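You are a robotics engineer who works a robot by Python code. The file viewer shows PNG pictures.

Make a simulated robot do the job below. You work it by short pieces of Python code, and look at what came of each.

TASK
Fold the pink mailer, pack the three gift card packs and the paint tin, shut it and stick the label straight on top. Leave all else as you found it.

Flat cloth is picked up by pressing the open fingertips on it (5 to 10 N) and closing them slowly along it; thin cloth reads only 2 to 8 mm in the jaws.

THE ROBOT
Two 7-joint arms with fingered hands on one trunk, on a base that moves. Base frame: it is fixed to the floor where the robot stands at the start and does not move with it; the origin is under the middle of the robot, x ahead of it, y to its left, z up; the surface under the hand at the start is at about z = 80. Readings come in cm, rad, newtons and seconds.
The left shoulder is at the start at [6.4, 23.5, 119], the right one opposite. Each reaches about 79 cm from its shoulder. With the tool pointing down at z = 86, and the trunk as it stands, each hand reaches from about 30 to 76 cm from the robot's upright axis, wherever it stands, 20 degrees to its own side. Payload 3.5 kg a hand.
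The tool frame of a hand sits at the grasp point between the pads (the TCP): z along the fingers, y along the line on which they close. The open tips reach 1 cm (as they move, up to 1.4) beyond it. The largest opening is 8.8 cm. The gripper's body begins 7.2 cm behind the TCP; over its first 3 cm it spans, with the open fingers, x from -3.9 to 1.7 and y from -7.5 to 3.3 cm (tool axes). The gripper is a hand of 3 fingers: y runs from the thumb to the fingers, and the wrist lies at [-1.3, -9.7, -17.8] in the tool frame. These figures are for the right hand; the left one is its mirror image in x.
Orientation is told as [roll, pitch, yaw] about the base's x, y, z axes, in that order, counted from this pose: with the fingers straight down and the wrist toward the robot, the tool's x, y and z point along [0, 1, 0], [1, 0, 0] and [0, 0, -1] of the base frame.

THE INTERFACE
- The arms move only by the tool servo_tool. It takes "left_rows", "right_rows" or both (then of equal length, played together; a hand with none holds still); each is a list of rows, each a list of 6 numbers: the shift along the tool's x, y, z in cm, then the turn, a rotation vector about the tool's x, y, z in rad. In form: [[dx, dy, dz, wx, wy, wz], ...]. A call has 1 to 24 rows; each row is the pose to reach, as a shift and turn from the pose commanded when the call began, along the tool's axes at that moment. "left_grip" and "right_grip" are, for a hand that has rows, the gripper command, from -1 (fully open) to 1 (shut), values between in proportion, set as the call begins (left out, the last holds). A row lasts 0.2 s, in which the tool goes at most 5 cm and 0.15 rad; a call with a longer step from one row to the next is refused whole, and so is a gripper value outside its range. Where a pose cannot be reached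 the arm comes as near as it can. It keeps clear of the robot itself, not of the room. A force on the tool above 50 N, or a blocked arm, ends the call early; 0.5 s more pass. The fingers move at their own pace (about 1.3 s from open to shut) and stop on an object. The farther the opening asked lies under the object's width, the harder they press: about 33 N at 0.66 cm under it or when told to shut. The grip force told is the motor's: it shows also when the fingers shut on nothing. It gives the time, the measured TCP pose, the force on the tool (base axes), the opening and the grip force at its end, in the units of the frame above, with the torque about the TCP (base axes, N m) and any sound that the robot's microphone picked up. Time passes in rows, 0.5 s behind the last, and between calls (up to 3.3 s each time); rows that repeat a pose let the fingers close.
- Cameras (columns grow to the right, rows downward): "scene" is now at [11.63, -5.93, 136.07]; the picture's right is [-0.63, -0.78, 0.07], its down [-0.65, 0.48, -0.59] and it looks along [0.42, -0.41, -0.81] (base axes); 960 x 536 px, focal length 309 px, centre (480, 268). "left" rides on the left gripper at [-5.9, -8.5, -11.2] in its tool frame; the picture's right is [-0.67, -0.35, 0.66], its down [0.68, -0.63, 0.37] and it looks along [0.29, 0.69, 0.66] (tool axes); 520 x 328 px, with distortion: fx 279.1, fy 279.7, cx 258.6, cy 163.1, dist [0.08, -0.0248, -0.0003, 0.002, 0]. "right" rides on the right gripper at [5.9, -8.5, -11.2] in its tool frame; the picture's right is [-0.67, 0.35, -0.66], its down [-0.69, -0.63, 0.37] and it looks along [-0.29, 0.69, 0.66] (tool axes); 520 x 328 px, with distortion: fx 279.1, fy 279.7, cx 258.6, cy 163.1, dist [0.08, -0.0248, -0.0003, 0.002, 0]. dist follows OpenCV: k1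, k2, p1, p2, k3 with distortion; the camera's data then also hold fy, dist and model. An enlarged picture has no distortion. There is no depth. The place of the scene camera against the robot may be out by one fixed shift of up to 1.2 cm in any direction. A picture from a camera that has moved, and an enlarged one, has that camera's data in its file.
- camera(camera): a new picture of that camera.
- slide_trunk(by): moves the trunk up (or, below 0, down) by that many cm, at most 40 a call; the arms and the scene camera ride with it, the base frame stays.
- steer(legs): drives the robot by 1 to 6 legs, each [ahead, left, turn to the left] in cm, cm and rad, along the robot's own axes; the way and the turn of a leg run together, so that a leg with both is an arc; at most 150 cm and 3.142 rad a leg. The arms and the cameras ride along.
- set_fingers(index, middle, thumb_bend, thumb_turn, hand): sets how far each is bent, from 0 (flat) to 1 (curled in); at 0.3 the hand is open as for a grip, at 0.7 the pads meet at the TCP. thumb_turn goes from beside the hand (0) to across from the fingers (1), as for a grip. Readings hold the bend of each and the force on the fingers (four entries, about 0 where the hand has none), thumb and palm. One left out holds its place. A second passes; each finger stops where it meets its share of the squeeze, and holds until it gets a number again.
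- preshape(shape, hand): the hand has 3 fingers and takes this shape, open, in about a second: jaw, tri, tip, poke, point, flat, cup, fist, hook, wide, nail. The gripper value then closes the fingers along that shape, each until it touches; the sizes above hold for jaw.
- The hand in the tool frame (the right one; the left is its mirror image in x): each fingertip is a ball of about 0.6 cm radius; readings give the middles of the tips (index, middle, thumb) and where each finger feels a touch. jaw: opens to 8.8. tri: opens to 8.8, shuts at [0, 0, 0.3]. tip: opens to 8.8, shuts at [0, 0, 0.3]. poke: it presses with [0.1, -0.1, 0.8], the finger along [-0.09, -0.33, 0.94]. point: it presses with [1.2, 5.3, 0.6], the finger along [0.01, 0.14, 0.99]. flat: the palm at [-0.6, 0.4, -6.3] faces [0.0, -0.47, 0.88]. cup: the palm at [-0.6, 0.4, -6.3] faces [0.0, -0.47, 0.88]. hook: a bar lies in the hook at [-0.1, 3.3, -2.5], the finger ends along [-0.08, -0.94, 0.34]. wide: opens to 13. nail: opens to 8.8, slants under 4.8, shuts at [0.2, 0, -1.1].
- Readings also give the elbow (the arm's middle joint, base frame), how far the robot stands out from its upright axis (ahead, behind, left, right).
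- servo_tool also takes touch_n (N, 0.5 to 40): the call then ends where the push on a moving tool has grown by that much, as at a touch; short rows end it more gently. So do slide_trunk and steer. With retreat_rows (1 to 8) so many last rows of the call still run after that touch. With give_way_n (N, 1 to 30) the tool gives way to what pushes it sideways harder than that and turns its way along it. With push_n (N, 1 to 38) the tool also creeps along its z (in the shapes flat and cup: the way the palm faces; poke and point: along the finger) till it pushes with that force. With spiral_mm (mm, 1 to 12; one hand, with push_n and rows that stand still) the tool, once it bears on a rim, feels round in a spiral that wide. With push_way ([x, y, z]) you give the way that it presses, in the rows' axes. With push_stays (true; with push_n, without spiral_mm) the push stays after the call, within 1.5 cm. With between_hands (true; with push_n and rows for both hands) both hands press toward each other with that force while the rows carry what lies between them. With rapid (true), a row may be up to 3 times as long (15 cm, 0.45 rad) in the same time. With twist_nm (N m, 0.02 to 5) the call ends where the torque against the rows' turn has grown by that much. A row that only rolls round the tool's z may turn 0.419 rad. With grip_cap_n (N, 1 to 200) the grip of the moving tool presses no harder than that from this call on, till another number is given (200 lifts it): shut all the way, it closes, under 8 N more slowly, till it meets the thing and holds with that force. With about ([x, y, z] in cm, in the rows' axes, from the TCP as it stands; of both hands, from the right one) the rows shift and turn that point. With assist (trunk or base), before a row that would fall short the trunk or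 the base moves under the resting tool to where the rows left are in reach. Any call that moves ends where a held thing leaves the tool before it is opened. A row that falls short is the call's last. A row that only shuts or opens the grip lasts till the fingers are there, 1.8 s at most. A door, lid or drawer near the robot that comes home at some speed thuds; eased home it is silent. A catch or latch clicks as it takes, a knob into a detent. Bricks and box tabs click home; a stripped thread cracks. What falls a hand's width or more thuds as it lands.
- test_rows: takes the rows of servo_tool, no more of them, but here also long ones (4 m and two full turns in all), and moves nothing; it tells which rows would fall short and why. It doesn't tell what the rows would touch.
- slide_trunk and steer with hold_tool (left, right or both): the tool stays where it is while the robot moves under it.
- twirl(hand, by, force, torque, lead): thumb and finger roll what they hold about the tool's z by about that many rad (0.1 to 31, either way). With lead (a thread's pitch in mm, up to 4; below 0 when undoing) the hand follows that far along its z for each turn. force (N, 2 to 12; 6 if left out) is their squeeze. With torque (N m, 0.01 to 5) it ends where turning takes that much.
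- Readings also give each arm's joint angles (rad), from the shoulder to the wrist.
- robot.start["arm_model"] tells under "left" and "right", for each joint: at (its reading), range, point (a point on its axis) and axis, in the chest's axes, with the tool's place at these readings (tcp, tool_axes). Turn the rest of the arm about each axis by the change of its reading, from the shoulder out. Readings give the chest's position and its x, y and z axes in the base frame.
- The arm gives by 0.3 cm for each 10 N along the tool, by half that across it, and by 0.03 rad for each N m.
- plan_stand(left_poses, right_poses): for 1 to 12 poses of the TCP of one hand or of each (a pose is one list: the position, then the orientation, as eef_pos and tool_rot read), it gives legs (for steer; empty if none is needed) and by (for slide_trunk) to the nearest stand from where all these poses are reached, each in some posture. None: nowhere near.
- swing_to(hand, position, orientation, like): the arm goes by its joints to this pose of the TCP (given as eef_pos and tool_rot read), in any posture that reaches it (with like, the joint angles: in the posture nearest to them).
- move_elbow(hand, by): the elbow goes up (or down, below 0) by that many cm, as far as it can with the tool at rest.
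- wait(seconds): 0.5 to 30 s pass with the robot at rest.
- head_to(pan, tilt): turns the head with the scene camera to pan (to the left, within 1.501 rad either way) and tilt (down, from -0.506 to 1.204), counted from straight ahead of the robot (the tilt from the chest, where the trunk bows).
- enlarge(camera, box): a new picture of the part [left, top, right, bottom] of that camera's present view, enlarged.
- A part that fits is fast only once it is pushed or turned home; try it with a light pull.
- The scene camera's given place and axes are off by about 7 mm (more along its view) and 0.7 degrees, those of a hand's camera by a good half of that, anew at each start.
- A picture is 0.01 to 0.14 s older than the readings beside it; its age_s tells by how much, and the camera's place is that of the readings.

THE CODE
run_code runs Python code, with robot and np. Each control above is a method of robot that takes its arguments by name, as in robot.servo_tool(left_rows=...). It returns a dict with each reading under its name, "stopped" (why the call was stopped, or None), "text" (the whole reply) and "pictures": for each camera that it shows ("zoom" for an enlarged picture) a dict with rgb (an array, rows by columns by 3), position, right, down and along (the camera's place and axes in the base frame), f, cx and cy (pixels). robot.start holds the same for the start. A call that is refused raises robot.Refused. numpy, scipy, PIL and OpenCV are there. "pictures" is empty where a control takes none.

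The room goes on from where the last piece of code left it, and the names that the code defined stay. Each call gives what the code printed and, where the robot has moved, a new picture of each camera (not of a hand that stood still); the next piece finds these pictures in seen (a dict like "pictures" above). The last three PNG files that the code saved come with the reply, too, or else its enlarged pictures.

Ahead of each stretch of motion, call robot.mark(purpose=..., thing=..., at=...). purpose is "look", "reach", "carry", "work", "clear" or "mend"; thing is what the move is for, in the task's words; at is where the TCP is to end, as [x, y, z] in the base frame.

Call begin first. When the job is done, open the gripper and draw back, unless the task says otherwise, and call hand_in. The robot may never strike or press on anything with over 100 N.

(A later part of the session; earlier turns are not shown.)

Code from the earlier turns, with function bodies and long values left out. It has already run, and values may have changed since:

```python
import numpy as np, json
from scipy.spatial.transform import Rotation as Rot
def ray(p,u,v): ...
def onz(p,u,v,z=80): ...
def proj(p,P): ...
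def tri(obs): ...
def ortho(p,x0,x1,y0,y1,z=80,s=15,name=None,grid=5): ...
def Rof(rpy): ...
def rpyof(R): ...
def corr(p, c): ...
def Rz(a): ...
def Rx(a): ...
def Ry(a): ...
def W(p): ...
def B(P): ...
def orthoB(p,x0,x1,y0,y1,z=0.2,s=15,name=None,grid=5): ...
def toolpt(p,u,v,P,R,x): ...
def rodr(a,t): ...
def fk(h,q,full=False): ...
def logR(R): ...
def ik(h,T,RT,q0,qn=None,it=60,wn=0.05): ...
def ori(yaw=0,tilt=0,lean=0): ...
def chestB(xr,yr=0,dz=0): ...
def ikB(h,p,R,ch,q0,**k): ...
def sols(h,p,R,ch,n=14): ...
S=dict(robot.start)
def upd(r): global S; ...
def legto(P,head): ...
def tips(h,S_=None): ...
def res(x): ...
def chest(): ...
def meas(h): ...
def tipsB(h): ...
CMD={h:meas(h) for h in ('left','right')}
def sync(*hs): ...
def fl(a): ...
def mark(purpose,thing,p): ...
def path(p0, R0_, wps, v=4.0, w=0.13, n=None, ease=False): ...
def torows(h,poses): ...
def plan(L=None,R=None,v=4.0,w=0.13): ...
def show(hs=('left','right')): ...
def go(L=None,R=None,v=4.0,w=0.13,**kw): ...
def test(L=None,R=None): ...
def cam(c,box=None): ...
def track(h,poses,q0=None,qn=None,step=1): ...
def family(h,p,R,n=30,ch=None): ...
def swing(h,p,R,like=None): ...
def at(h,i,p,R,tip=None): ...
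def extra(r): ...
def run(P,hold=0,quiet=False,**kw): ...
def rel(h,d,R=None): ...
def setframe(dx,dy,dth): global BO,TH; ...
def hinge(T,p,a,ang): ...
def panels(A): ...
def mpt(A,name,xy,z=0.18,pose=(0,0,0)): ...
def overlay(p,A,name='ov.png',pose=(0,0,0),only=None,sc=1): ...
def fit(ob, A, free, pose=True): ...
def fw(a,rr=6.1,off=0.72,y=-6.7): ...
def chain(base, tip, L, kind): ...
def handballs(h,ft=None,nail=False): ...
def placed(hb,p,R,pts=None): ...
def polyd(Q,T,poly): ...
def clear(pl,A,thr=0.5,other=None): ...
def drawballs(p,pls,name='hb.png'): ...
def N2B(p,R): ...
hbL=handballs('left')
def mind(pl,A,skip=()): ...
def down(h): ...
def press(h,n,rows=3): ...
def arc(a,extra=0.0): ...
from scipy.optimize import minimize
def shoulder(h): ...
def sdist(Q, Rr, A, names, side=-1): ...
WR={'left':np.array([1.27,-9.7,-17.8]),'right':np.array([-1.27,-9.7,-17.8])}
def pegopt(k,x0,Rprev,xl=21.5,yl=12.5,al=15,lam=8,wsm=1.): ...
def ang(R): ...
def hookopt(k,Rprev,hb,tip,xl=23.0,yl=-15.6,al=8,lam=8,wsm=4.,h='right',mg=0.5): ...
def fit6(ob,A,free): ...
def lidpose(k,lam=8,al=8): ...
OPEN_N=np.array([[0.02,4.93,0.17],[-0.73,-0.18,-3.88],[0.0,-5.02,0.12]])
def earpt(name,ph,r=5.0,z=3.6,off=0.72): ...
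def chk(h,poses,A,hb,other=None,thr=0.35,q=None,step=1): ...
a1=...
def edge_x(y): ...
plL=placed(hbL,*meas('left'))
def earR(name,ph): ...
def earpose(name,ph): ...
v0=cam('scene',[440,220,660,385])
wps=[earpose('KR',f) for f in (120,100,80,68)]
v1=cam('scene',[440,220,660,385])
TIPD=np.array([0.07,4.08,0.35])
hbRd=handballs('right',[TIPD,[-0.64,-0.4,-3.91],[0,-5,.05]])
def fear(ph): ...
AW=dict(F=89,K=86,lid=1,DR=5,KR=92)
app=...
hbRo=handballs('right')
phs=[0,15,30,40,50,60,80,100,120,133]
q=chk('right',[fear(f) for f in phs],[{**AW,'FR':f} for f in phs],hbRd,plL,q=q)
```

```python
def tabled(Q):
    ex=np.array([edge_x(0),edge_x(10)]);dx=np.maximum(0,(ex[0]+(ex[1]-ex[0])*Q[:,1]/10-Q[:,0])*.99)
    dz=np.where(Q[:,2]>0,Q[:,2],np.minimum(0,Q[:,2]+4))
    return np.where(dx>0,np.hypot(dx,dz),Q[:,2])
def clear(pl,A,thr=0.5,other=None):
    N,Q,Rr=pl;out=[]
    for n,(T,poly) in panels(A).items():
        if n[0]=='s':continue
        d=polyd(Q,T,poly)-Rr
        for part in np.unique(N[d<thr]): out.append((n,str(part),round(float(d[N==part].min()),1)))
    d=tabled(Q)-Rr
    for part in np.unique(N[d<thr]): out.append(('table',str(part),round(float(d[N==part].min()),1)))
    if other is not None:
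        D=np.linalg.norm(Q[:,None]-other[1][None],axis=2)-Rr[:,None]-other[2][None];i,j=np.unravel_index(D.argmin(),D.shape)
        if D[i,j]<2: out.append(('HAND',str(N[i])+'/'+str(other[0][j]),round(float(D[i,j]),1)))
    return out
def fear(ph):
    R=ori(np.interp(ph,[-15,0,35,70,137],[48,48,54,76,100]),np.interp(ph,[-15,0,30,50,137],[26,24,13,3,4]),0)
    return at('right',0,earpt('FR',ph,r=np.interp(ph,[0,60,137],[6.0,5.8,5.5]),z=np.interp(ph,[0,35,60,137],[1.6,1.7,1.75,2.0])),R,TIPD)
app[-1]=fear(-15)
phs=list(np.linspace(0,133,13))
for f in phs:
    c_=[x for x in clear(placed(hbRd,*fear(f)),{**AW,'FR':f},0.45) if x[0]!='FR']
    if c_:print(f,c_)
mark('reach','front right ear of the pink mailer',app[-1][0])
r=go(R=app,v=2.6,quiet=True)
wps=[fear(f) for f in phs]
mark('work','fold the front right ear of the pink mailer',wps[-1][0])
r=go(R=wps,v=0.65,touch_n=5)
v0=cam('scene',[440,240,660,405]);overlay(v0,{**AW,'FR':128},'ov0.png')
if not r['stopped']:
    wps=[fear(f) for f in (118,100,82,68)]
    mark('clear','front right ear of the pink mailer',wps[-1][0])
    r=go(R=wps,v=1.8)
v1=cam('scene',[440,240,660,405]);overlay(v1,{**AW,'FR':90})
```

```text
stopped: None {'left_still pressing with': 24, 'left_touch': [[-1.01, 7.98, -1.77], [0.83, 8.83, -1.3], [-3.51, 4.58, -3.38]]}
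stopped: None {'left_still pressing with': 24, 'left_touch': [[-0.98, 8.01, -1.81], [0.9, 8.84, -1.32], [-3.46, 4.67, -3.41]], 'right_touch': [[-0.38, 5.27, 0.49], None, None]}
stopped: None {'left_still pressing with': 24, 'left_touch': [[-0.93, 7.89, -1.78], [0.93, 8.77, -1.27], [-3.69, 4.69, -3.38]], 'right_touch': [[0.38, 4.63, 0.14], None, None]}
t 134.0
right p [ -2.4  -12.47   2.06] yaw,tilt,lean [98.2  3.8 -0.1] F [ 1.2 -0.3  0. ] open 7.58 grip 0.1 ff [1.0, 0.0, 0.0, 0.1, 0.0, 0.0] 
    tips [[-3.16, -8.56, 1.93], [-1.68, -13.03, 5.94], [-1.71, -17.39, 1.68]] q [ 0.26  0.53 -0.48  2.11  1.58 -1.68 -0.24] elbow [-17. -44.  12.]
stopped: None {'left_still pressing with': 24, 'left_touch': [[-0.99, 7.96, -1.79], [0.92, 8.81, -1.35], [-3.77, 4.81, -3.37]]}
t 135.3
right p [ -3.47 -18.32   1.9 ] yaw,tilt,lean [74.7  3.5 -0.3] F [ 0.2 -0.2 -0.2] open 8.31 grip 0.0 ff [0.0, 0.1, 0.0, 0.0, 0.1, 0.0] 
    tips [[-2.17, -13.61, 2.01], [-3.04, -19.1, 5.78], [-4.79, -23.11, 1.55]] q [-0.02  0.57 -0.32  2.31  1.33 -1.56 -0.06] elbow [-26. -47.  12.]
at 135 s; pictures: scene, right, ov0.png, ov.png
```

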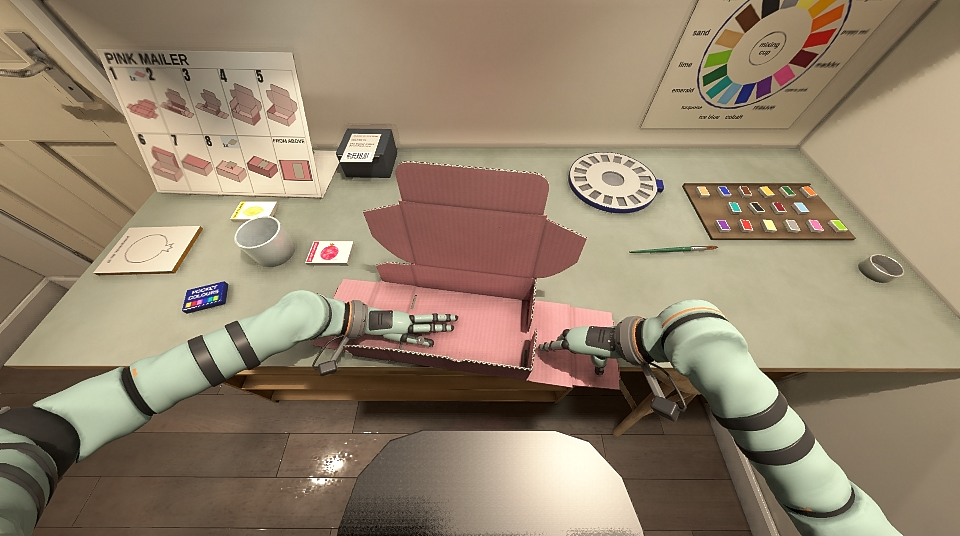

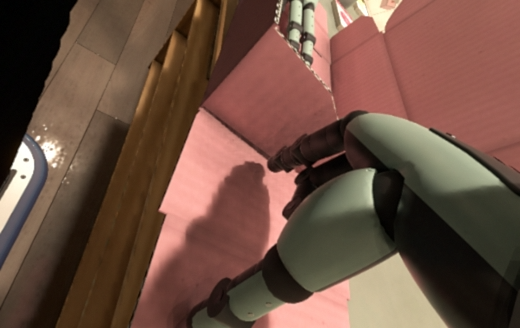

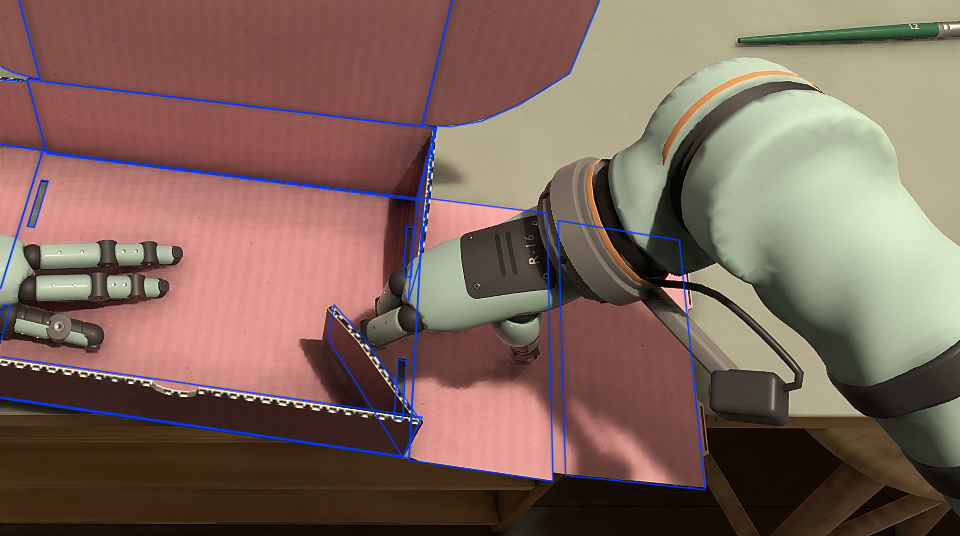

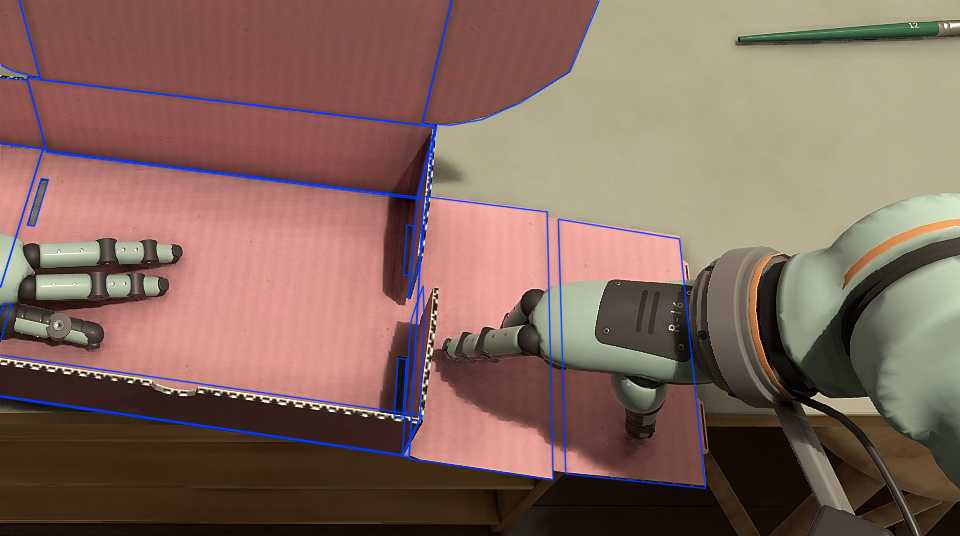

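```python
wps=[fear(f) for f in (85,103,120,132,141)]
mark('work','fold the front right ear of the pink mailer',wps[-1][0])
r=go(R=wps+[fear(f) for f in (141.2,125,100,75)]+[at('right',0,[-2.5,-17,3.2],ori(70,8),TIPD)],v=1.5,quiet=True)
r=upd(robot.preshape(shape='jaw',hand='right'));show(['right']);print(S['right_fingertips'])
v1=cam('scene',[440,240,660,405]);overlay(v1,{**AW,'FR':90})
JAW=np.array([[0.49,4.9,0.15],[-0.88,5.0,0.3],[0,-5.02,0.12]]);JAWD=np.array([[0.49,4.2,0.33],[-0.88,4.3,0.45],[0,-5.02,0.12]])
def mir(t,h): 
    t=np.array(t,float).copy()
    if h=='left': t[...,0]*=-1
    return t
def sideopt(h,sg,Rdes,xl,rl=11.8,wd=3.,mg=0.7,A0_=None):
    s=1 if h=='left' else -1;n='L' if h=='left' else 'R'
    A={**(A0_ or AW),'S'+n:sg,'P'+n:2,'I'+n:2};PP=panels(A);T=PP['I'+n][0];ft=mir(JAWD,h);N,Pn,Rr=handballs(h,ft);tm=ft[:2].mean(0)
    tgt=(T@np.array([xl,s*(11.9+rl),-0.7,1]))[:3];nrm=-T[:3,2];fing=np.isin(N,['i2','m2','i1','m1']);sh=shoulder(h)
    def f(x):
        R=Rot.from_rotvec(x[:3]).as_matrix()@Rdes;p=tgt+x[3]*nrm-R@tm;Q=p+Pn@R.T
        d=np.full(len(Q),9.)
        for k in ('S'+n,'I'+n,'F','base'): d=np.minimum(d,polyd(Q,*PP[k])-Rr)
        L=(Q-T[:3,3])@T[:3,:3];ins=fing&(L[:,0]>-7.3)&(abs(L[:,1])<27)
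        gap=(-L[ins,2]-Rr[ins]).min() if ins.any() else 3
        return 20*gap**2+8*(np.maximum(0,mg-d[~fing])**2).sum()+8*(np.maximum(0,np.where(fing,.45,1.0)-(tabled(Q)-Rr))**2).sum()+wd*(x[:3]**2).sum()+.3*x[3]**2+2*max(0,26-np.linalg.norm(p+R@WR[h]-sh))**2
    o=minimize(f,np.zeros(4),method='Nelder-Mead',options=dict(xatol=2e-3,fatol=1e-3,initial_simplex=np.vstack([np.zeros(4),np.diag([.1,.1,.1,.5])])))
    R=Rot.from_rotvec(o.x[:3]).as_matrix()@Rdes
    return (tgt+o.x[3]*nrm-R@tm,R),A,o.fun,o.x
AW=dict(F=89,K=86,lid=1,DR=5,KR=92,FR=90)
hbJ=handballs('right',JAWD);SP=[];q=np.array(S['right_joint angles'])
for sg in (-4,0,10,20,30,40,50,60,70,80,88):
    Rd=ori(np.interp(sg,[0,30,60,88],[22,32,60,88]),np.interp(sg,[0,40,88],[60,48,48]),0)
    ps_,A,c,x=sideopt('right',max(sg,0),Rd,np.interp(sg,[0,20,88],[-4.9,-4.2,-0.7]));SP.append(ps_)
    q,e,pts=ikB('right',*ps_,chest(),q,it=25)
    print(sg,(ps_[0]+ps_[1]@JAWD[:2].mean(0)).round(1),ang(ps_[1]),round(c,1),x.round(2),q.round(2),round(e,1),pts[3].round(0),clear(placed(hbJ,*ps_,pts),A,0.6))
```

```text
stopped: None {'left_still pressing with': 24, 'left_touch': [[-1.06, 8.02, -1.75], [0.92, 8.81, -1.23], [-3.84, 4.66, -3.39]]}
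right p [ -3.87 -20.86   2.9 ] yaw,tilt,lean [69.9  7.9  0.2] F [-0.1 -0.   0.1] open 8.47 grip 0.2 ff [0.0, 0.0, 0.0, 0.1, 0.0, 0.0] 
    tips [[-2.79, -16.32, 3.23], [-1.47, -17.06, 3.16], [-5.58, -25.48, 2.17]] q [-0.15  0.59 -0.19  2.35  1.37 -1.45 -0.15] elbow [-30. -49.  13.]
[[0.55, 4.64, 0.31], [-0.94, 4.39, 0.34], [0.01, -4.98, 0.05]]
-4 [ -4.9 -23.8  -1.3] [12. 85.  1.] 0.9 [ 0.15 -0.41 -0.17  0.87] [-0.26 -0.38  0.7   1.21  2.84 -2.01 -1.99] 6.6 [-37. -23.  10.] [('IR', 'i1', 0.6), ('IR', 'i2', 0.6), ('IR', 'm1', 0.0), ('IR', 'm2', 0.1), ('table', 'm2', 0.6)]
0 [ -4.9 -23.8  -1.3] [12. 85.  1.] 0.9 [ 0.15 -0.41 -0.17  0.87] [-0.25 -0.38  0.73  1.21  2.84 -2.02 -1.97] 6.8 [-36. -23.  10.] [('IR', 'i1', 0.6), ('IR', 'i2', 0.6), ('IR', 'm1', 0.0), ('IR', 'm2', 0.1), ('table', 'm2', 0.6)]
10 [ -4.6 -23.8   1.3] [21. 89. 16.] 1.4 [ 0.47 -0.41 -0.16  0.4 ] [-0.29 -0.38  0.65  1.28  2.84 -1.96 -1.71] 8.7 [-37. -23.  10.] [('IR', 'i1', 0.0), ('IR', 'i2', 0.0), ('IR', 'm1', 0.2), ('IR', 'm2', 0.2)]
20 [ -4.2 -23.3   3.4] [36. 84. 12.] 1.0 [ 0.45 -0.33  0.06  0.3 ] [-0.41 -0.34  0.42  1.49  2.84 -1.78 -1.62] 0.1 [-40. -24.  11.] [('IR', 'i1', 0.0), ('IR', 'i2', 0.0), ('IR', 'm1', 0.3), ('IR', 'm2', 0.3)]
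30 [ -3.7 -22.5   5.4] [45. 77.  3.] 0.8 [ 0.33 -0.32  0.22  0.16] [-0.43 -0.18  0.32  1.67  2.7  -1.67 -1.58] 0.0 [-41. -29.  10.] [('IR', 'i1', 0.1), ('IR', 'i2', 0.0), ('IR', 'm1', 0.2), ('IR', 'm2', 0.2)]
40 [ -3.2 -21.4   7.2] [51. 66.  4.] 0.4 [ 0.28 -0.17  0.16  0.18] [-0.49 -0.06  0.24  1.9   2.46 -1.45 -1.43] 0.0 [-43. -32.  11.] [('IR', 'i1', 0.1), ('IR', 'i2', 0.0), ('IR', 'm1', 0.2), ('IR', 'm2', 0.2)]
50 [ -2.7 -20.1   8.7] [55. 56.  2.] 0.1 [ 0.13 -0.06  0.08  0.18] [-0.51  0.03  0.19  2.09  2.2  -1.32 -1.24] 0.0 [-43. -35.  11.] [('IR', 'i1', 0.1), ('IR', 'i2', 0.0), ('IR', 'm1', 0.2), ('IR', 'm2', 0.2)]
60 [ -2.1 -18.4  10. ] [61. 48. -0.] 0.0 [ 0.   -0.    0.01  0.14] [-0.45  0.15  0.15  2.21  2.01 -1.27 -1.03] 0.0 [-41. -38.  11.] [('IR', 'i1', 0.2), ('IR', 'i2', 0.0), ('IR', 'm1', 0.3), ('IR', 'm2', 0.3)]
70 [ -1.6 -16.5  11. ] [70. 48. -0.] 0.0 [-0.   -0.    0.    0.05] [-0.32  0.26  0.1   2.17  2.07 -1.33 -0.95] 0.0 [-37. -41.  10.] [('IR', 'i1', 0.5), ('IR', 'i2', 0.0), ('IR', 'm1', 0.4), ('IR', 'm2', 0.3)]
80 [ -1.1 -14.4  11.7] [80. 48.  0.] 0.0 [ 0.    0.   -0.   -0.05] [-0.18  0.35  0.03  2.09  2.15 -1.4  -0.89] 0.0 [-32. -43.  10.] [('IR', 'i2', 0.0), ('IR', 'm1', 0.5), ('IR', 'm2', 0.1)]
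88 [ -0.7 -12.8  11.9] [88. 48.  0.] 0.0 [ 0.    0.    0.   -0.04] [-0.05  0.41 -0.03  2.    2.24 -1.48 -0.87] 0.0 [-28. -44.  10.] [('IR', 'i2', 0.1), ('IR', 'm2', 0.0)]
at 139 s; pictures: scene, right, ov.png
```

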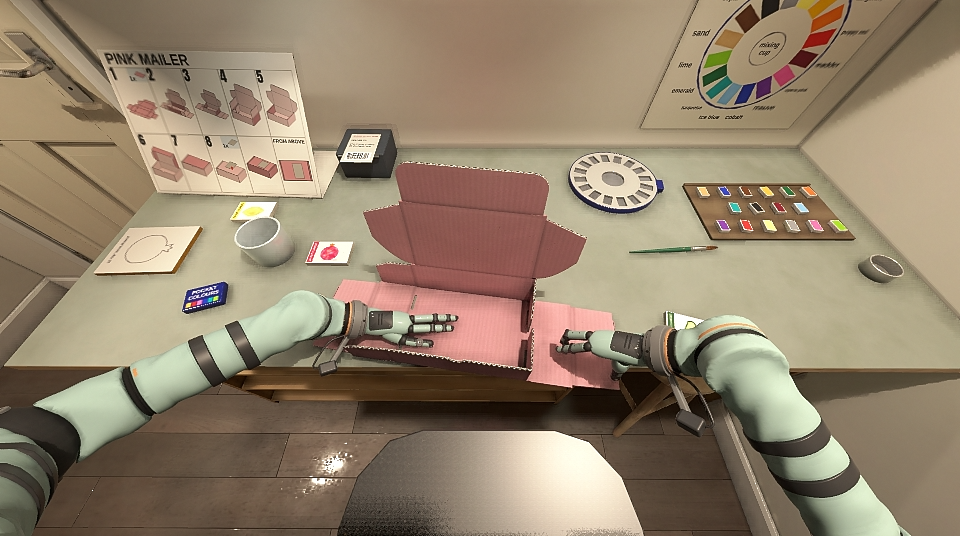

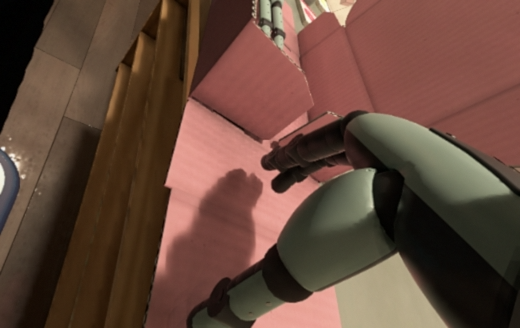

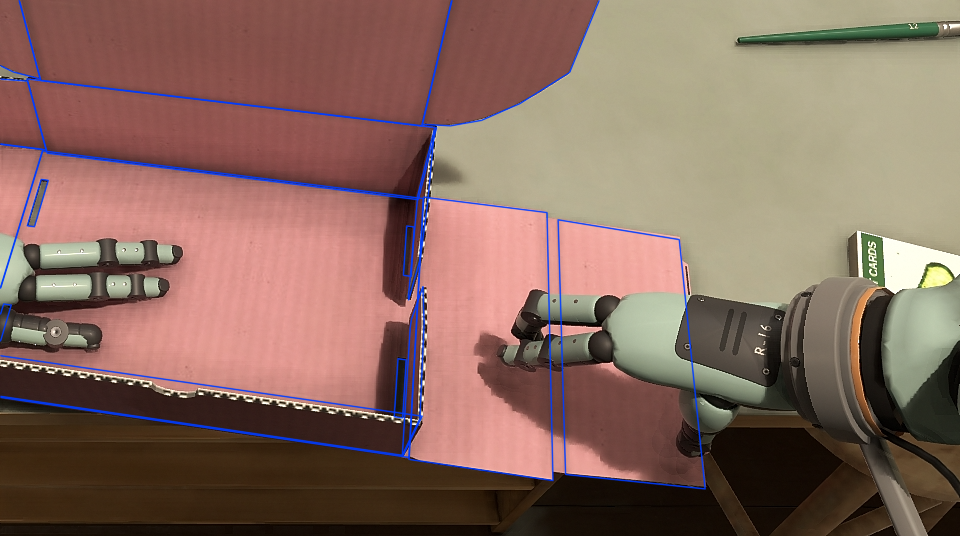

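```python
def sidepose(h,sg,R,xl,rl=11.8,A0_=None):
    s=1 if h=='left' else -1;n='L' if h=='left' else 'R'
    A={**(A0_ or AW),'S'+n:sg,'P'+n:2,'I'+n:2};PP=panels(A);T=PP['I'+n][0];ft=mir(JAWD,h);N,Pn,Rr=handballs(h,ft);tm=ft[:2].mean(0)
    tgt=(T@np.array([xl,s*(11.9+rl),-0.7,1]))[:3];nrm=-T[:3,2]
    for off in np.arange(5,-1,-0.05):
        p=tgt+off*nrm-R@tm
        if (polyd(p+Pn@R.T,*PP['I'+n])-Rr).min()<0.0: break
    return (p,R),A,off
def sideR(sg): return ori(np.interp(sg,[0,15,30,45,60,75,88],[27,31,39,50,64,78,88]),np.interp(sg,[0,15,30,45,60,88],[56,56,54,50,48,48]),0)
sgs=[0,8,16,24,32,40,48,56,64,72,80,88]
SP=[sidepose('right',sg,sideR(sg),np.interp(sg,[0,12,30,88],[-4.9,-4.6,-3.2,-0.7])) for sg in sgs]
tmJ=JAWD[:2].mean(0);e0=SP[0][0]
app=[at('right',0,[-7.5,-21,4.2],ori(50,26),tmJ),at('right',0,[-10.3,-24.5,1.0],ori(33,48),tmJ),(e0[0]+[-4.3,-1.6,-0.7],e0[1]),(e0[0]+[0,0,-0.5],e0[1])]
hbJo=handballs('right')
q=chk('right',path(*CMD['right'],app,v=2.5),AW,hbJo,plL,thr=0.7,step=3)
print([round(x[2],1) for x in SP])
q=chk('right',[x[0] for x in SP],[x[1] for x in SP],hbJ,plL,thr=0.7,q=q)
test(R=app+[x[0] for x in SP])
```

```text
0 [ -5.5 -21.7   2.9] [65. 13. -1.] [-0.31  0.53 -0.12  2.39  1.32 -1.32 -0.28] 0.0 []
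3 [-10.4 -24.    2.5] [49. 27. -0.] [-0.75  0.35 -0.03  2.41  1.45 -0.85 -0.86] 0.0 []
6 [-12.5 -25.6  -1. ] [36. 44. -1.] [-0.89  0.11 -0.    2.11  2.24 -0.84 -1.81] 0.0 []
9 [-11.7 -26.6  -7. ] [27. 56. -0.] [-0.73 -0.12  0.15  1.67  2.63 -1.22 -2.09] 0.0 []
11 [ -7.4 -25.   -7. ] [27. 56.  0.] [-0.64 -0.13  0.13  1.68  2.55 -1.1  -2.1 ] 0.0 [('IR', 'm0', -0.1), ('IR', 'm1', -0.1), ('table', 'm2', 0.4)]
[np.float64(2.8), np.float64(2.4), np.float64(2.0), np.float64(1.5), np.float64(1.0), np.float64(0.6), np.float64(0.4), np.float64(0.1), np.float64(0.1), np.float64(-0.0), np.float64(-0.1), np.float64(-0.1)]
0 [ -7.4 -25.   -6.5] [27. 56.  0.] [-0.65 -0.12  0.11  1.7   2.55 -1.08 -2.1 ] 0.0 [('IR', 'm0', -0.0), ('IR', 'm1', -0.0), ('table', 'm2', 0.4)]
1 [ -7.2 -25.3  -4.4] [29. 56.  0.] [-0.67 -0.07  0.09  1.79  2.52 -1.03 -2.04] 0.0 [('IR', 'm0', -0.0), ('IR', 'm1', -0.0), ('table', 'm2', 0.2)]
2 [ -6.7 -25.3  -2.3] [32. 56.  0.] [-0.69 -0.01  0.07  1.88  2.48 -0.98 -1.97] 0.0 [('IR', 'i0', 0.4), ('IR', 'i1', 0.4), ('IR', 'm0', -0.0), ('IR', 'm1', -0.0), ('table', 'm2', 0.5)]
3 [ -6.  -25.1  -0.1] [36. 55.  0.] [-0.68  0.08  0.04  1.97  2.41 -0.91 -1.87] 0.0 [('IR', 'i0', 0.1), ('IR', 'i1', 0.1), ('IR', 'i2', 0.6), ('IR', 'm0', -0.0), ('IR', 'm1', -0.0)]
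4 [ -5.4 -24.5   2. ] [40. 53. -0.] [-0.66  0.19  0.01  2.06  2.34 -0.84 -1.75] 0.0 [('IR', 'i0', -0.0), ('IR', 'i1', -0.0), ('IR', 'i2', 0.3), ('IR', 'm0', 0.1), ('IR', 'm1', 0.1), ('IR', 'm2', 0.4)]
5 [ -5.  -23.7   3.9] [46. 51.  0.] [-0.62  0.32 -0.03  2.13  2.25 -0.77 -1.62] 0.0 [('IR', 'i0', -0.0), ('IR', 'i1', -0.0), ('IR', 'i2', -0.0), ('IR', 'm0', 0.2), ('IR', 'm1', 0.1), ('IR', 'm2', 0.2)]
6 [ -4.4 -22.8   5.4] [53. 50.  0.] [-0.56  0.46 -0.05  2.17  2.2  -0.75 -1.48] 0.0 [('IR', 'i0', 0.3), ('IR', 'i1', -0.0), ('IR', 'i2', -0.0), ('IR', 'm0', 0.6), ('IR', 'm1', 0.2), ('IR', 'm2', 0.2)]
7 [ -3.8 -21.6   6.7] [60. 49.  0.] [-0.47  0.58 -0.09  2.18  2.2  -0.76 -1.37] 0.0 [('IR', 'i0', 0.7), ('IR', 'i1', 0.0), ('IR', 'i2', -0.0), ('IR', 'm1', 0.1), ('IR', 'm2', 0.1)]
8 [ -3.1 -20.4   7.6] [68. 48.  0.] [-0.36  0.66 -0.12  2.16  2.23 -0.82 -1.29] 0.0 [('IR', 'i1', 0.3), ('IR', 'i2', -0.0), ('IR', 'm1', 0.3), ('IR', 'm2', 0.3)]
9 [ -2.4 -19.    8.3] [75. 48.  0.] [-0.24  0.72 -0.17  2.12  2.29 -0.9  -1.24] 0.0 [('IR', 'i1', 0.5), ('IR', 'i2', -0.0), ('IR', 'm1', 0.3), ('IR', 'm2', 0.2)]
10 [ -1.7 -17.4   8.8] [82. 48.  0.] [-0.11  0.75 -0.23  2.07  2.34 -0.97 -1.2 ] 0.0 [('IR', 'i2', -0.0), ('IR', 'm1', 0.4), ('IR', 'm2', 0.0)]
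11 [ -1.  -15.9   9. ] [88. 48.  0.] [ 0.    0.75 -0.3   2.    2.39 -1.05 -1.17] 0.0 [('IR', 'i2', 0.1), ('IR', 'm1', 0.6), ('IR', 'm2', -0.0)]
every row is in reach
right fingertips at the last pose, as now bent (base frame): [[27.1, -42.1, 92.3], [28.4, -42.6, 92.0], [25.0, -48.3, 85.3]]
at 139 s; pictures: scene
```

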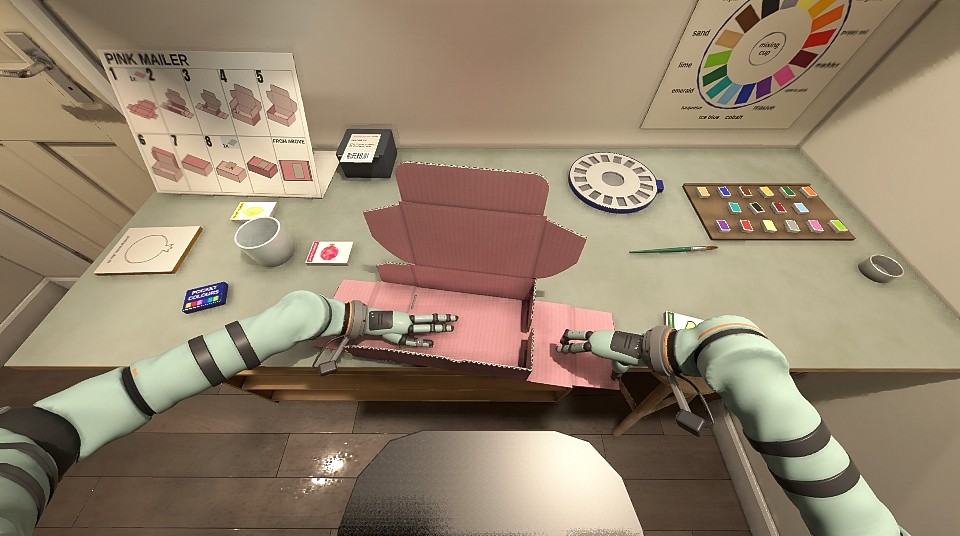

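```python
def sideR(sg): return ori(np.interp(sg,[0,15,30,45,60,75,88],[27,31,39,50,64,78,88]),np.interp(sg,[0,15,30,45,60,88],[62,61,57,52,49,48]),0)
sgs=[0,8,16,24,32,40,48,56,64,72,80,87]
SP=[sidepose('right',sg,sideR(sg),np.interp(sg,[0,13,24,40,88],[-5.0,-4.9,-3.3,-2.4,-0.5]),np.interp(sg,[0,88],[12.3,12.2])) for sg in sgs]
e0=SP[0][0]
app=[at('right',0,[-7.5,-21,4.2],ori(50,26),tmJ),at('right',0,[-10.3,-24.8,1.0],ori(33,50),tmJ),(e0[0]+[-4.3,-1.4,-0.8],e0[1]),(e0[0]+[-0.1,0,-0.7],e0[1],1.5)]
mark('reach','right side wall of the pink mailer',app[-1][0])
r=go(R=app,v=2.8)
if np.linalg.norm(meas('right')[0]-app[-1][0])<0.6 and np.linalg.norm(S['right_force'])<3:
    wps=[x[0] for x in SP[:8]]
    mark('work','fold the right side wall of the pink mailer',wps[-1][0])
    r=go(R=wps,v=1.1,hold=1)
v1=cam('scene',[440,220,680,405]);overlay(v1,SP[7][1]);print(S['right_fingertips'])
```

```text
stopped: None {'left_still pressing with': 24, 'left_touch': [[-1.05, 7.92, -1.91], [0.79, 8.74, -1.21], [-3.05, 4.7, -3.46]]}
t 142.2
right p [ -7.44 -25.27  -7.09] yaw,tilt,lean [27.1 62.   0.1] F [-1.  -0.7  0.2] open 8.68 grip 0.0 ff [0.0, 0.0, 0.0, 0.1, 0.0, 0.0] 
    tips [[-5.5, -23.67, -3.14], [-4.68, -24.96, -2.79], [-9.49, -26.3, -11.51]] q [-0.61 -0.01  0.04  1.58  2.84 -1.16 -2.27] elbow [-45. -33.  13.]
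stopped: None {'left_still pressing with': 24, 'left_touch': [[-0.89, 8.05, -1.77], [0.82, 8.7, -1.35], [-3.84, 4.7, -3.47]], 'right_touch': [[0.9, 5.69, 0.46], None, None]}
t 145.9
right p [ -3.32 -21.98   6.94] yaw,tilt,lean [59.9 49.8 -0.2] F [ 1.1 -0.7 -0.7] open 8.54 grip 0.1 ff [1.0, 0.0, 0.0, 0.1, 0.1, 0.0] 
    tips [[-2.02, -18.78, 10.85], [-0.76, -19.48, 10.61], [-4.91, -24.73, 3.1]] q [-0.46  0.69 -0.15  2.19  2.35 -0.64 -1.55] elbow [-38. -52.  17.]
[[0.47, 5.2, 0.09], [-0.97, 5.02, 0.27], [0.01, -4.98, 0.05]]
at 146 s; pictures: scene, right, ov.png
```

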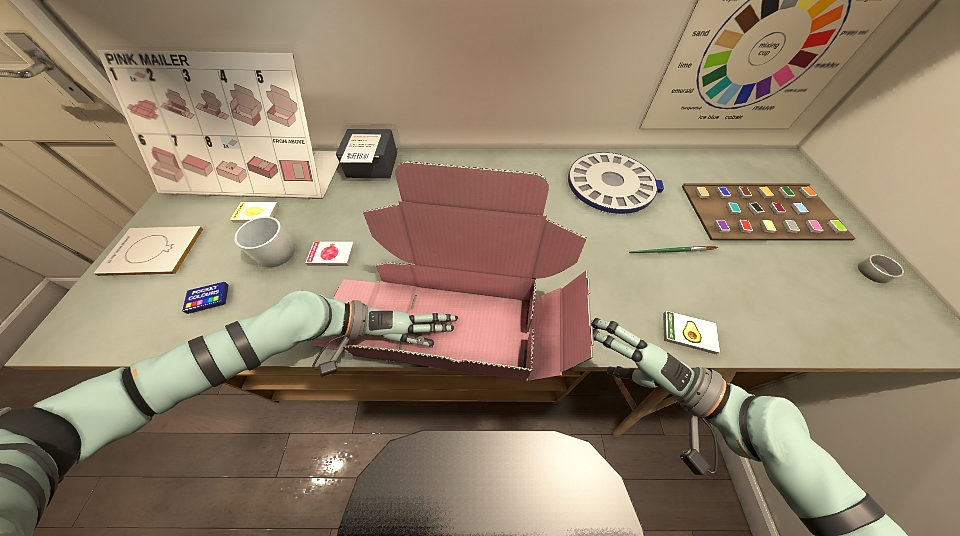

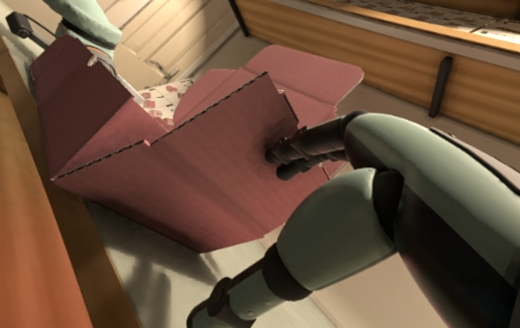

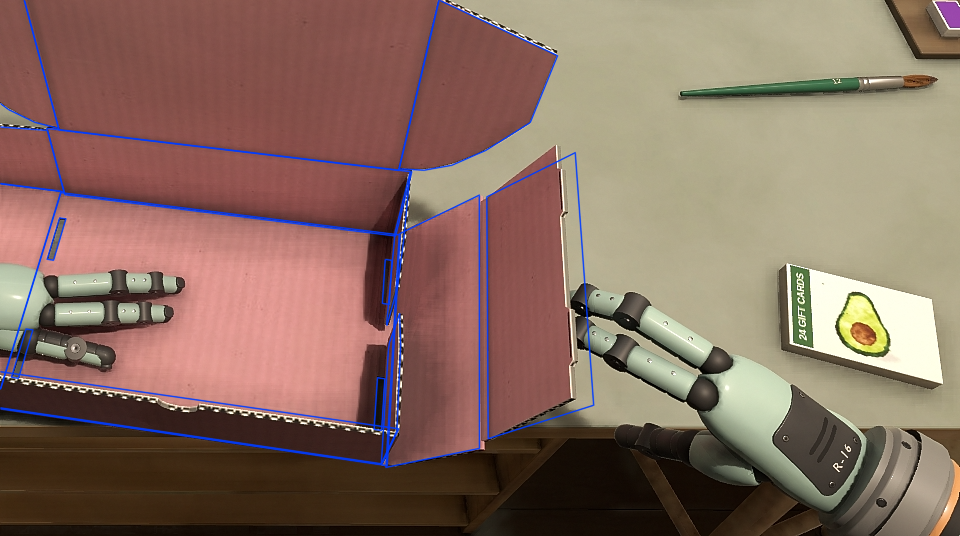

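```python
def jawtips(op):
    # fingertip middles of the right jaw at an opening (cm)
    hy=op/2+0.6
    return np.array([[0.48,hy-0.04,np.interp(op,[0,4.4,8.8],[.3,.3,.18])],[-0.87,hy+0.03,0.3],[0,-hy-0.05,np.interp(op,[0,4.4,8.8],[.3,.29,.1])]])
def rollpose(h,sg,be,d,tilt,op,yaw=89,x=-0.3,A0_=None):
    s=1 if h=='left' else -1;n='L' if h=='left' else 'R'
    A={**(A0_ or AW),'S'+n:sg,'P'+n:be/2,'I'+n:be/2};T=panels(A)['I'+n][0]
    tgt=(T@np.array([x,s*(19.95+d),-0.62,1]))[:3];R=ori(-s*yaw,tilt);tm=mir(jawtips(op),h)[:2].mean(0)
    return (tgt-R@tm,R),A
seq=[(66,14,4.3,48,70,-1.6),(76,15,4.3,48,80,-1.0),(88,16,4.3,46,88,-.4),(89,30,4.3,41,89,-.3),(89,45,4.3,36,89,-.3),(89,60,4.3,31,89,-.3),(89,75,4.25,26,89,-.3),(89,90,4.2,22,89,-.3)]
RP=[rollpose('right',a_,b_,d_,t_,5.0,y_,x_) for a_,b_,d_,t_,y_,x_ in seq]
hb5=handballs('right',jawtips(5.0))
q=chk('right',[x[0] for x in RP],[x[1] for x in RP],hb5,plL,thr=0.45)
print([(p+R@jawtips(5)[2]).round(1).tolist() for (p,R),A in RP])
wps=[x[0] for x in RP];wps[0]=wps[0]+(1.6,)
mark('work','fold the right side wall of the pink mailer',wps[-1][0])
r=go(R=wps,v=0.9,right_grip=-0.14,hold=2)
v1=cam('scene',[440,220,680,405]);overlay(v1,RP[-1][1]);print(S['right_fingertips'])
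```

```text
0 [ -2.6 -18.6   9.5] [70. 48.  0.] [-0.25  0.85 -0.27  2.21  2.3  -0.61 -1.37] 0.0 [('IR', 'i1', 0.0), ('IR', 'i2', -0.2), ('IR', 'm1', 0.0), ('IR', 'm2', 0.0)]
1 [ -1.6 -16.6  10.1] [80. 48.  0.] [-0.07  0.89 -0.35  2.13  2.38 -0.75 -1.31] 0.0 [('IR', 'i1', 0.4), ('IR', 'i2', -0.1), ('IR', 'm1', 0.3), ('IR', 'm2', 0.1)]
2 [ -0.7 -14.1  10.5] [88. 46.  0.] [ 0.12  0.9  -0.46  2.06  2.39 -0.82 -1.22] 0.0 [('IR', 'i2', 0.0), ('IR', 'm2', 0.0)]
3 [ -0.5 -12.9  10.4] [89. 41.  0.] [ 0.23  0.96 -0.56  2.1   2.25 -0.74 -1.09] 0.0 [('IR', 'i2', 0.0), ('IR', 'm2', 0.0)]
4 [ -0.5 -12.   10.1] [89. 36.  0.] [ 0.33  1.01 -0.67  2.13  2.09 -0.65 -0.94] 0.0 [('IR', 'i2', 0.0), ('IR', 'm2', 0.0)]
5 [ -0.5 -11.2   9.6] [89. 31.  0.] [ 0.45  1.04 -0.79  2.16  1.91 -0.59 -0.75] 0.0 [('IR', 'i2', 0.0), ('IR', 'm2', 0.0)]
6 [ -0.5 -10.7   8.8] [89. 26.  0.] [ 0.55  1.06 -0.89  2.17  1.73 -0.59 -0.54] 0.0 [('IR', 'i2', 0.0), ('IR', 'm2', 0.0)]
7 [ -0.5 -10.4   7.9] [89. 22.  0.] [ 0.6   1.04 -0.94  2.17  1.61 -0.63 -0.39] 0.0 [('IR', 'i2', 0.0), ('IR', 'm2', 0.0)]
[[-3.2, -20.4, 7.0], [-1.9, -18.5, 7.6], [-0.7, -16.1, 8.0], [-0.6, -15.1, 8.2], [-0.6, -14.4, 8.0], [-0.6, -13.8, 7.7], [-0.6, -13.4, 7.2], [-0.6, -13.2, 6.4]]
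stopped: None {'left_mean force': [-2.01, 2.0, 22.76], 'left_still pressing with': 24, 'left_touch': [[-0.97, 8.05, -1.77], [0.93, 8.8, -1.26], [-3.62, 4.79, -3.44]], 'right_mean force': [-0.77, -1.03, 2.05], 'right_touch': [None, [-0.77, 2.94, 0.98], None]}
t 149.6
right p [ -0.58 -10.28   8.01] yaw,tilt,lean [89.  22.2  0.1] F [-0.8 -1.   2.4] open 5.03 grip 0.0 ff [0.1, 2.4, 0.0, 0.0, 0.0, 0.1] 
    tips [[-1.0, -7.22, 8.98], [0.33, -7.3, 8.92], [-0.62, -13.15, 6.5]] q [ 0.6   1.04 -0.93  2.19  1.59 -0.64 -0.36] elbow [-10. -53.  24.]
[[0.47, 3.19, 0.26], [-0.86, 3.11, 0.29], [-0.01, -3.23, 0.31]]
at 150 s; pictures: scene, right, ov.png
```

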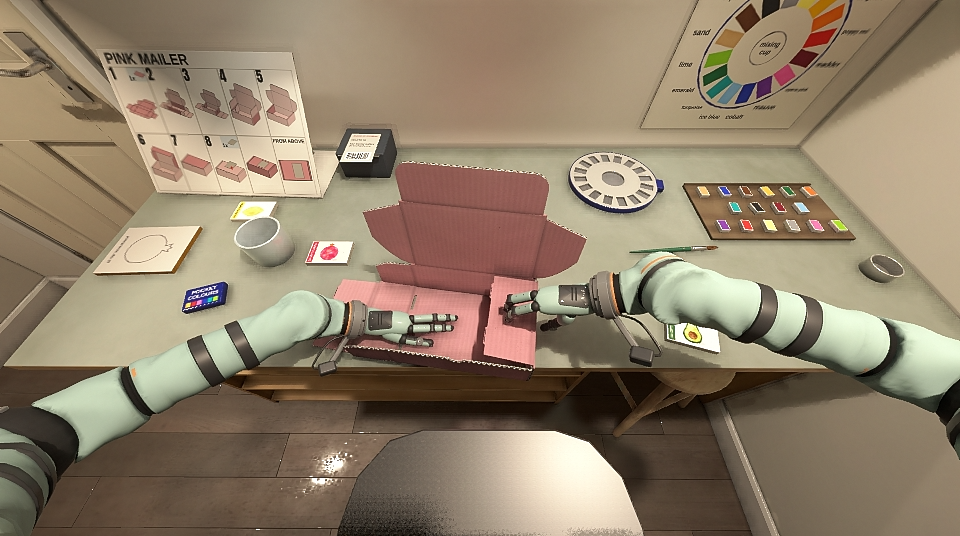

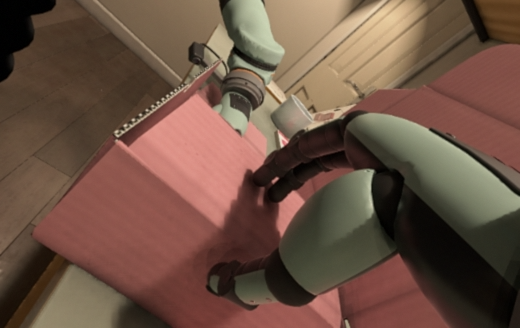

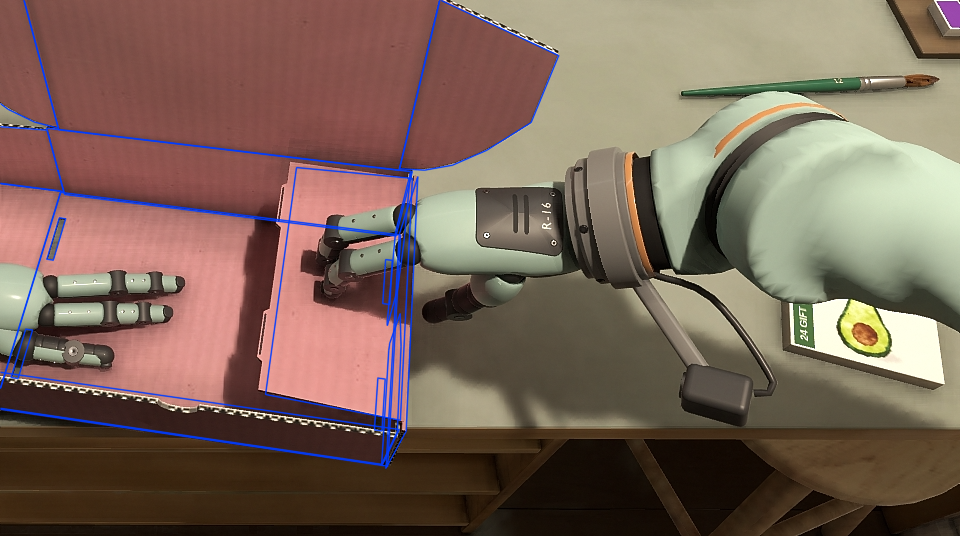

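```python
t5=jawtips(5.0)
def thumbat(h,y,zf,tilt,x=-0.3):
    s=1 if h=='left' else -1;R=ori(-s*90,tilt);t=mir(t5,h)
    p=np.array([x,s*y,0])-R@t[2];p[2]=zf-(R@t[:2].mean(0))[2];return (p,R)
wps=[thumbat('right',13.05,7.6,18),thumbat('right',12.95,6.0,14),thumbat('right',12.95,4.5,10)]
mark('work','roll the right side wall of the pink mailer in',wps[-1][0])
r=go(R=wps,v=0.8)
v0=cam('scene',[440,220,680,405]);overlay(v0,{**AW,'SR':88,'PR':65,'IR':65},'ov0.png')
if not r['stopped'] and np.linalg.norm(S['right_force'])<10:
    fin=([-0.3,-11.55,3.3],ori(90,2))
    mark('work','click the right tabs of the pink mailer home',fin[0])
    r=run({'right':path(*CMD['right'],[fin],n=3)},right_grip=1,grip_cap_n=18,hold=5);print(r['text'][:200], r.get('sound'))
v1=cam('scene',[440,220,680,405]);overlay(v1,{**AW,'SR':90,'PR':90,'IR':90})
```

```text
stopped: None {'left_still pressing with': 24, 'left_touch': [[-0.97, 7.98, -1.83], [0.95, 8.76, -1.26], None], 'right_touch': [[0.51, 2.76, 0.59], [-1.01, 2.72, 0.6], None]}
t 151.1
right p [-0.22 -9.81  4.28] yaw,tilt,lean [89.9 10.3  0.1] F [0.9 1.6 3.7] open 5.08 grip 0.1 ff [1.5, 1.3, 0.0, 0.0, 0.0, 0.1] 
    tips [[-0.7, -6.56, 4.62], [0.65, -6.57, 4.56], [-0.21, -12.93, 3.4]] q [ 0.7   0.95 -1.03  2.13  1.42 -0.84 -0.1 ] elbow [ -7. -50.  23.]
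stopped: None {'left_mean force': [-2.11, 1.49, 23.33], 'left_still pressing with': 24, 'left_touch': [[-1.0, 8.03, -1.83], [0.81, 8.78, -1.27], [-3.68, 4.69, -3.4]], 'right_mean force': [0.56, 1.27, 2.16], 'right_touch': [[0.53, 2.84, 0.52], [-0.91, 2.79, 0.6], None]}
t 153.2
right p [ -0.32 -11.46   3.42] yaw,tilt,lean [89.9  2.1  0.1] F [-0.3  1.8  2.2] open 3.38 grip 0.1 ff [1.0, 1.4, 0.1, 0.0, 0.1, 0.1] 
    tips [[-0.83, -8.12, 3.25], [0.55, -8.11, 3.16], [-0.34, -12.82, 3.06]] q [ 0.77  0.96 -1.08  2.14  1.4  -0.98  0.04] elbow [ -6. -50.  24.]
t: 153.2
left_eef_pos: [35.83, -21.26, 75.78]
left_tool_rot: [0.117, -0.367, -1.704]
left_force: [-3.2, 1.1, 23.5]
left_mean force: [-2.11, 1.49, 23.33]
left_still pressing with: 24
left_wrist_torque: None
at 153 s; pictures: scene, right, ov0.png, ov.png
```

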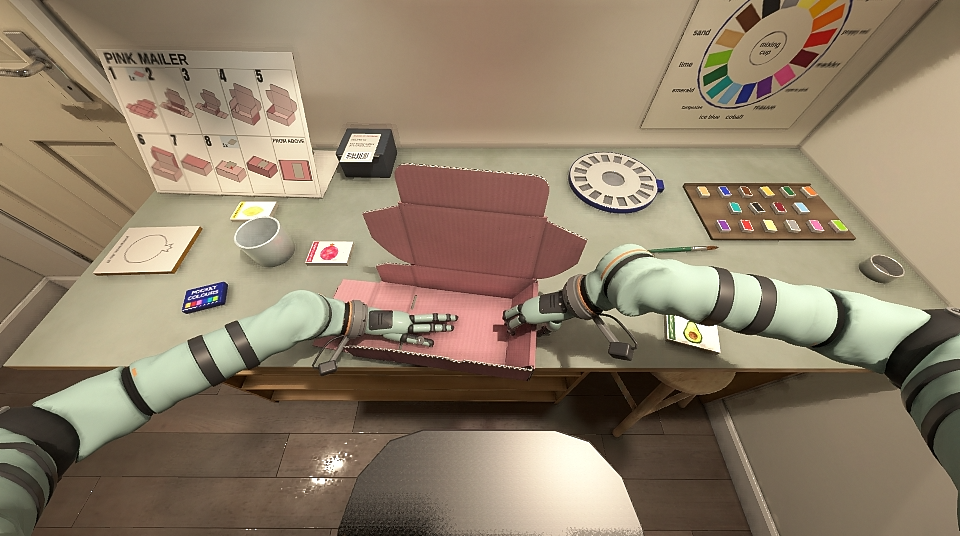

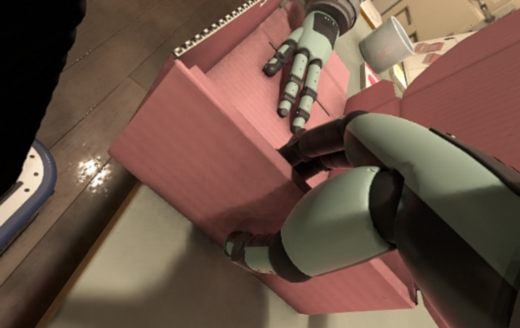

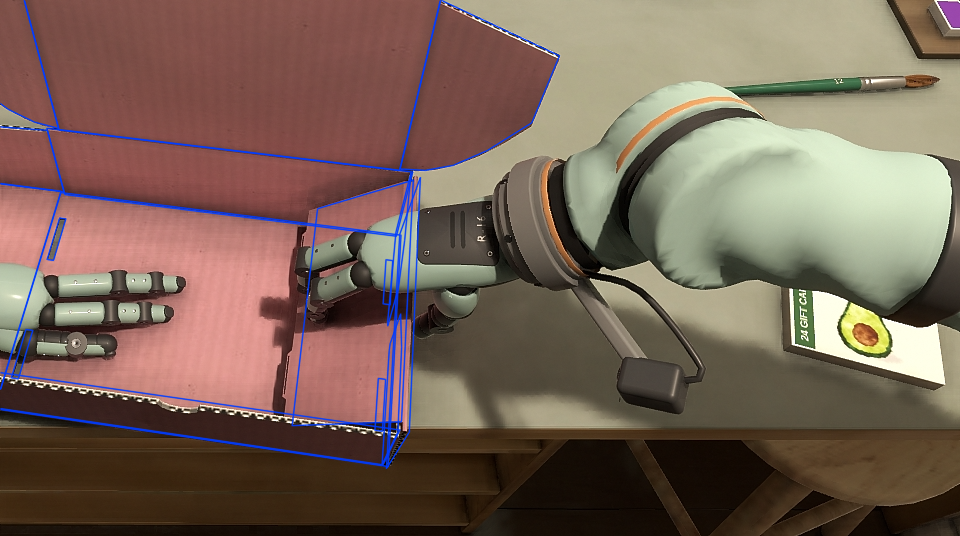

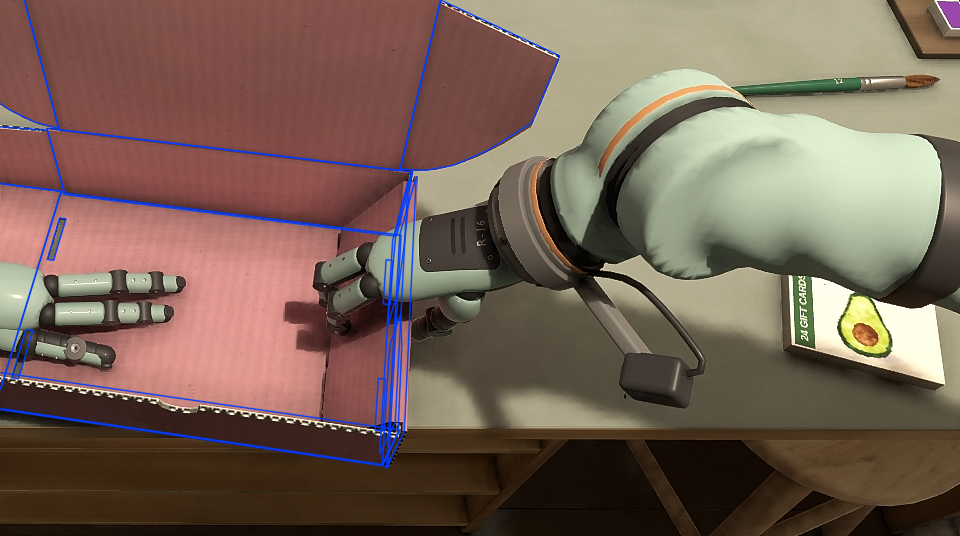

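```python
r=run({'right':[([-0.3,-11.35,3.3],ori(90,2))]},right_grip=1,hold=6)
print([l for l in r['text'].split('\n') if not l.startswith(('left_','right_'))]);print(S['right_fingertips'],S['right_bend'])
v1=cam('scene',[440,220,680,405]);overlay(v1,{**AW,'SR':90,'PR':90,'IR':90})
```

```text
stopped: None {'left_mean force': [-2.39, 2.91, 23.56], 'left_still pressing with': 24, 'left_touch': [[-1.04, 8.01, -1.8], [0.91, 8.84, -1.31], [-3.82, 4.7, -3.4]], 'right_mean force': [-1.59, -5.48, 0.37], 'right_touch': [[0.56, 2.13, 0.41], [-0.89, 2.21, 0.36], [0.01, -0.25, 0.17]]}
t 155.4
right p [ -0.17 -11.54   3.1 ] yaw,tilt,lean [90.   1.9  0. ] F [ 0.1 -6.2 -0.2] open 2.44 grip 17.8 ff [7.3, 2.4, 0.0, 0.0, 16.5, 0.1] 
    tips [[-0.63, -9.06, 2.87], [0.74, -8.93, 2.97], [-0.15, -12.18, 2.83]] q [ 0.77  0.95 -1.09  2.14  1.39 -0.98  0.05] elbow [ -6. -49.  24.]
['t: 155.4', "right joints allow a turn about the tool's z of: [2.269, -4.189]", 'trunk travel left (down, up): [-25.5, 20.0]', 'robot x, y, heading: [-2.73, -26.27, -0.217]', 'stands out: [39.4, 24.4, 54.0, 51.2]', 'chest position: [-2.54, -26.6, 117.88]', 'chest axes: [[0.9703, -0.2173, -0.1065], [0.2187, 0.9758, 0.0008], [0.1037, -0.0241, 0.9943]]', 'head pan, tilt: [0.0, 0.857]']
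[[0.46, 2.47, 0.31], [-0.91, 2.61, 0.22], [-0.02, -0.65, 0.25]] [0.52, 0.52, 0.68, 1.0]
at 155 s; pictures: scene, right, left, ov.png
```

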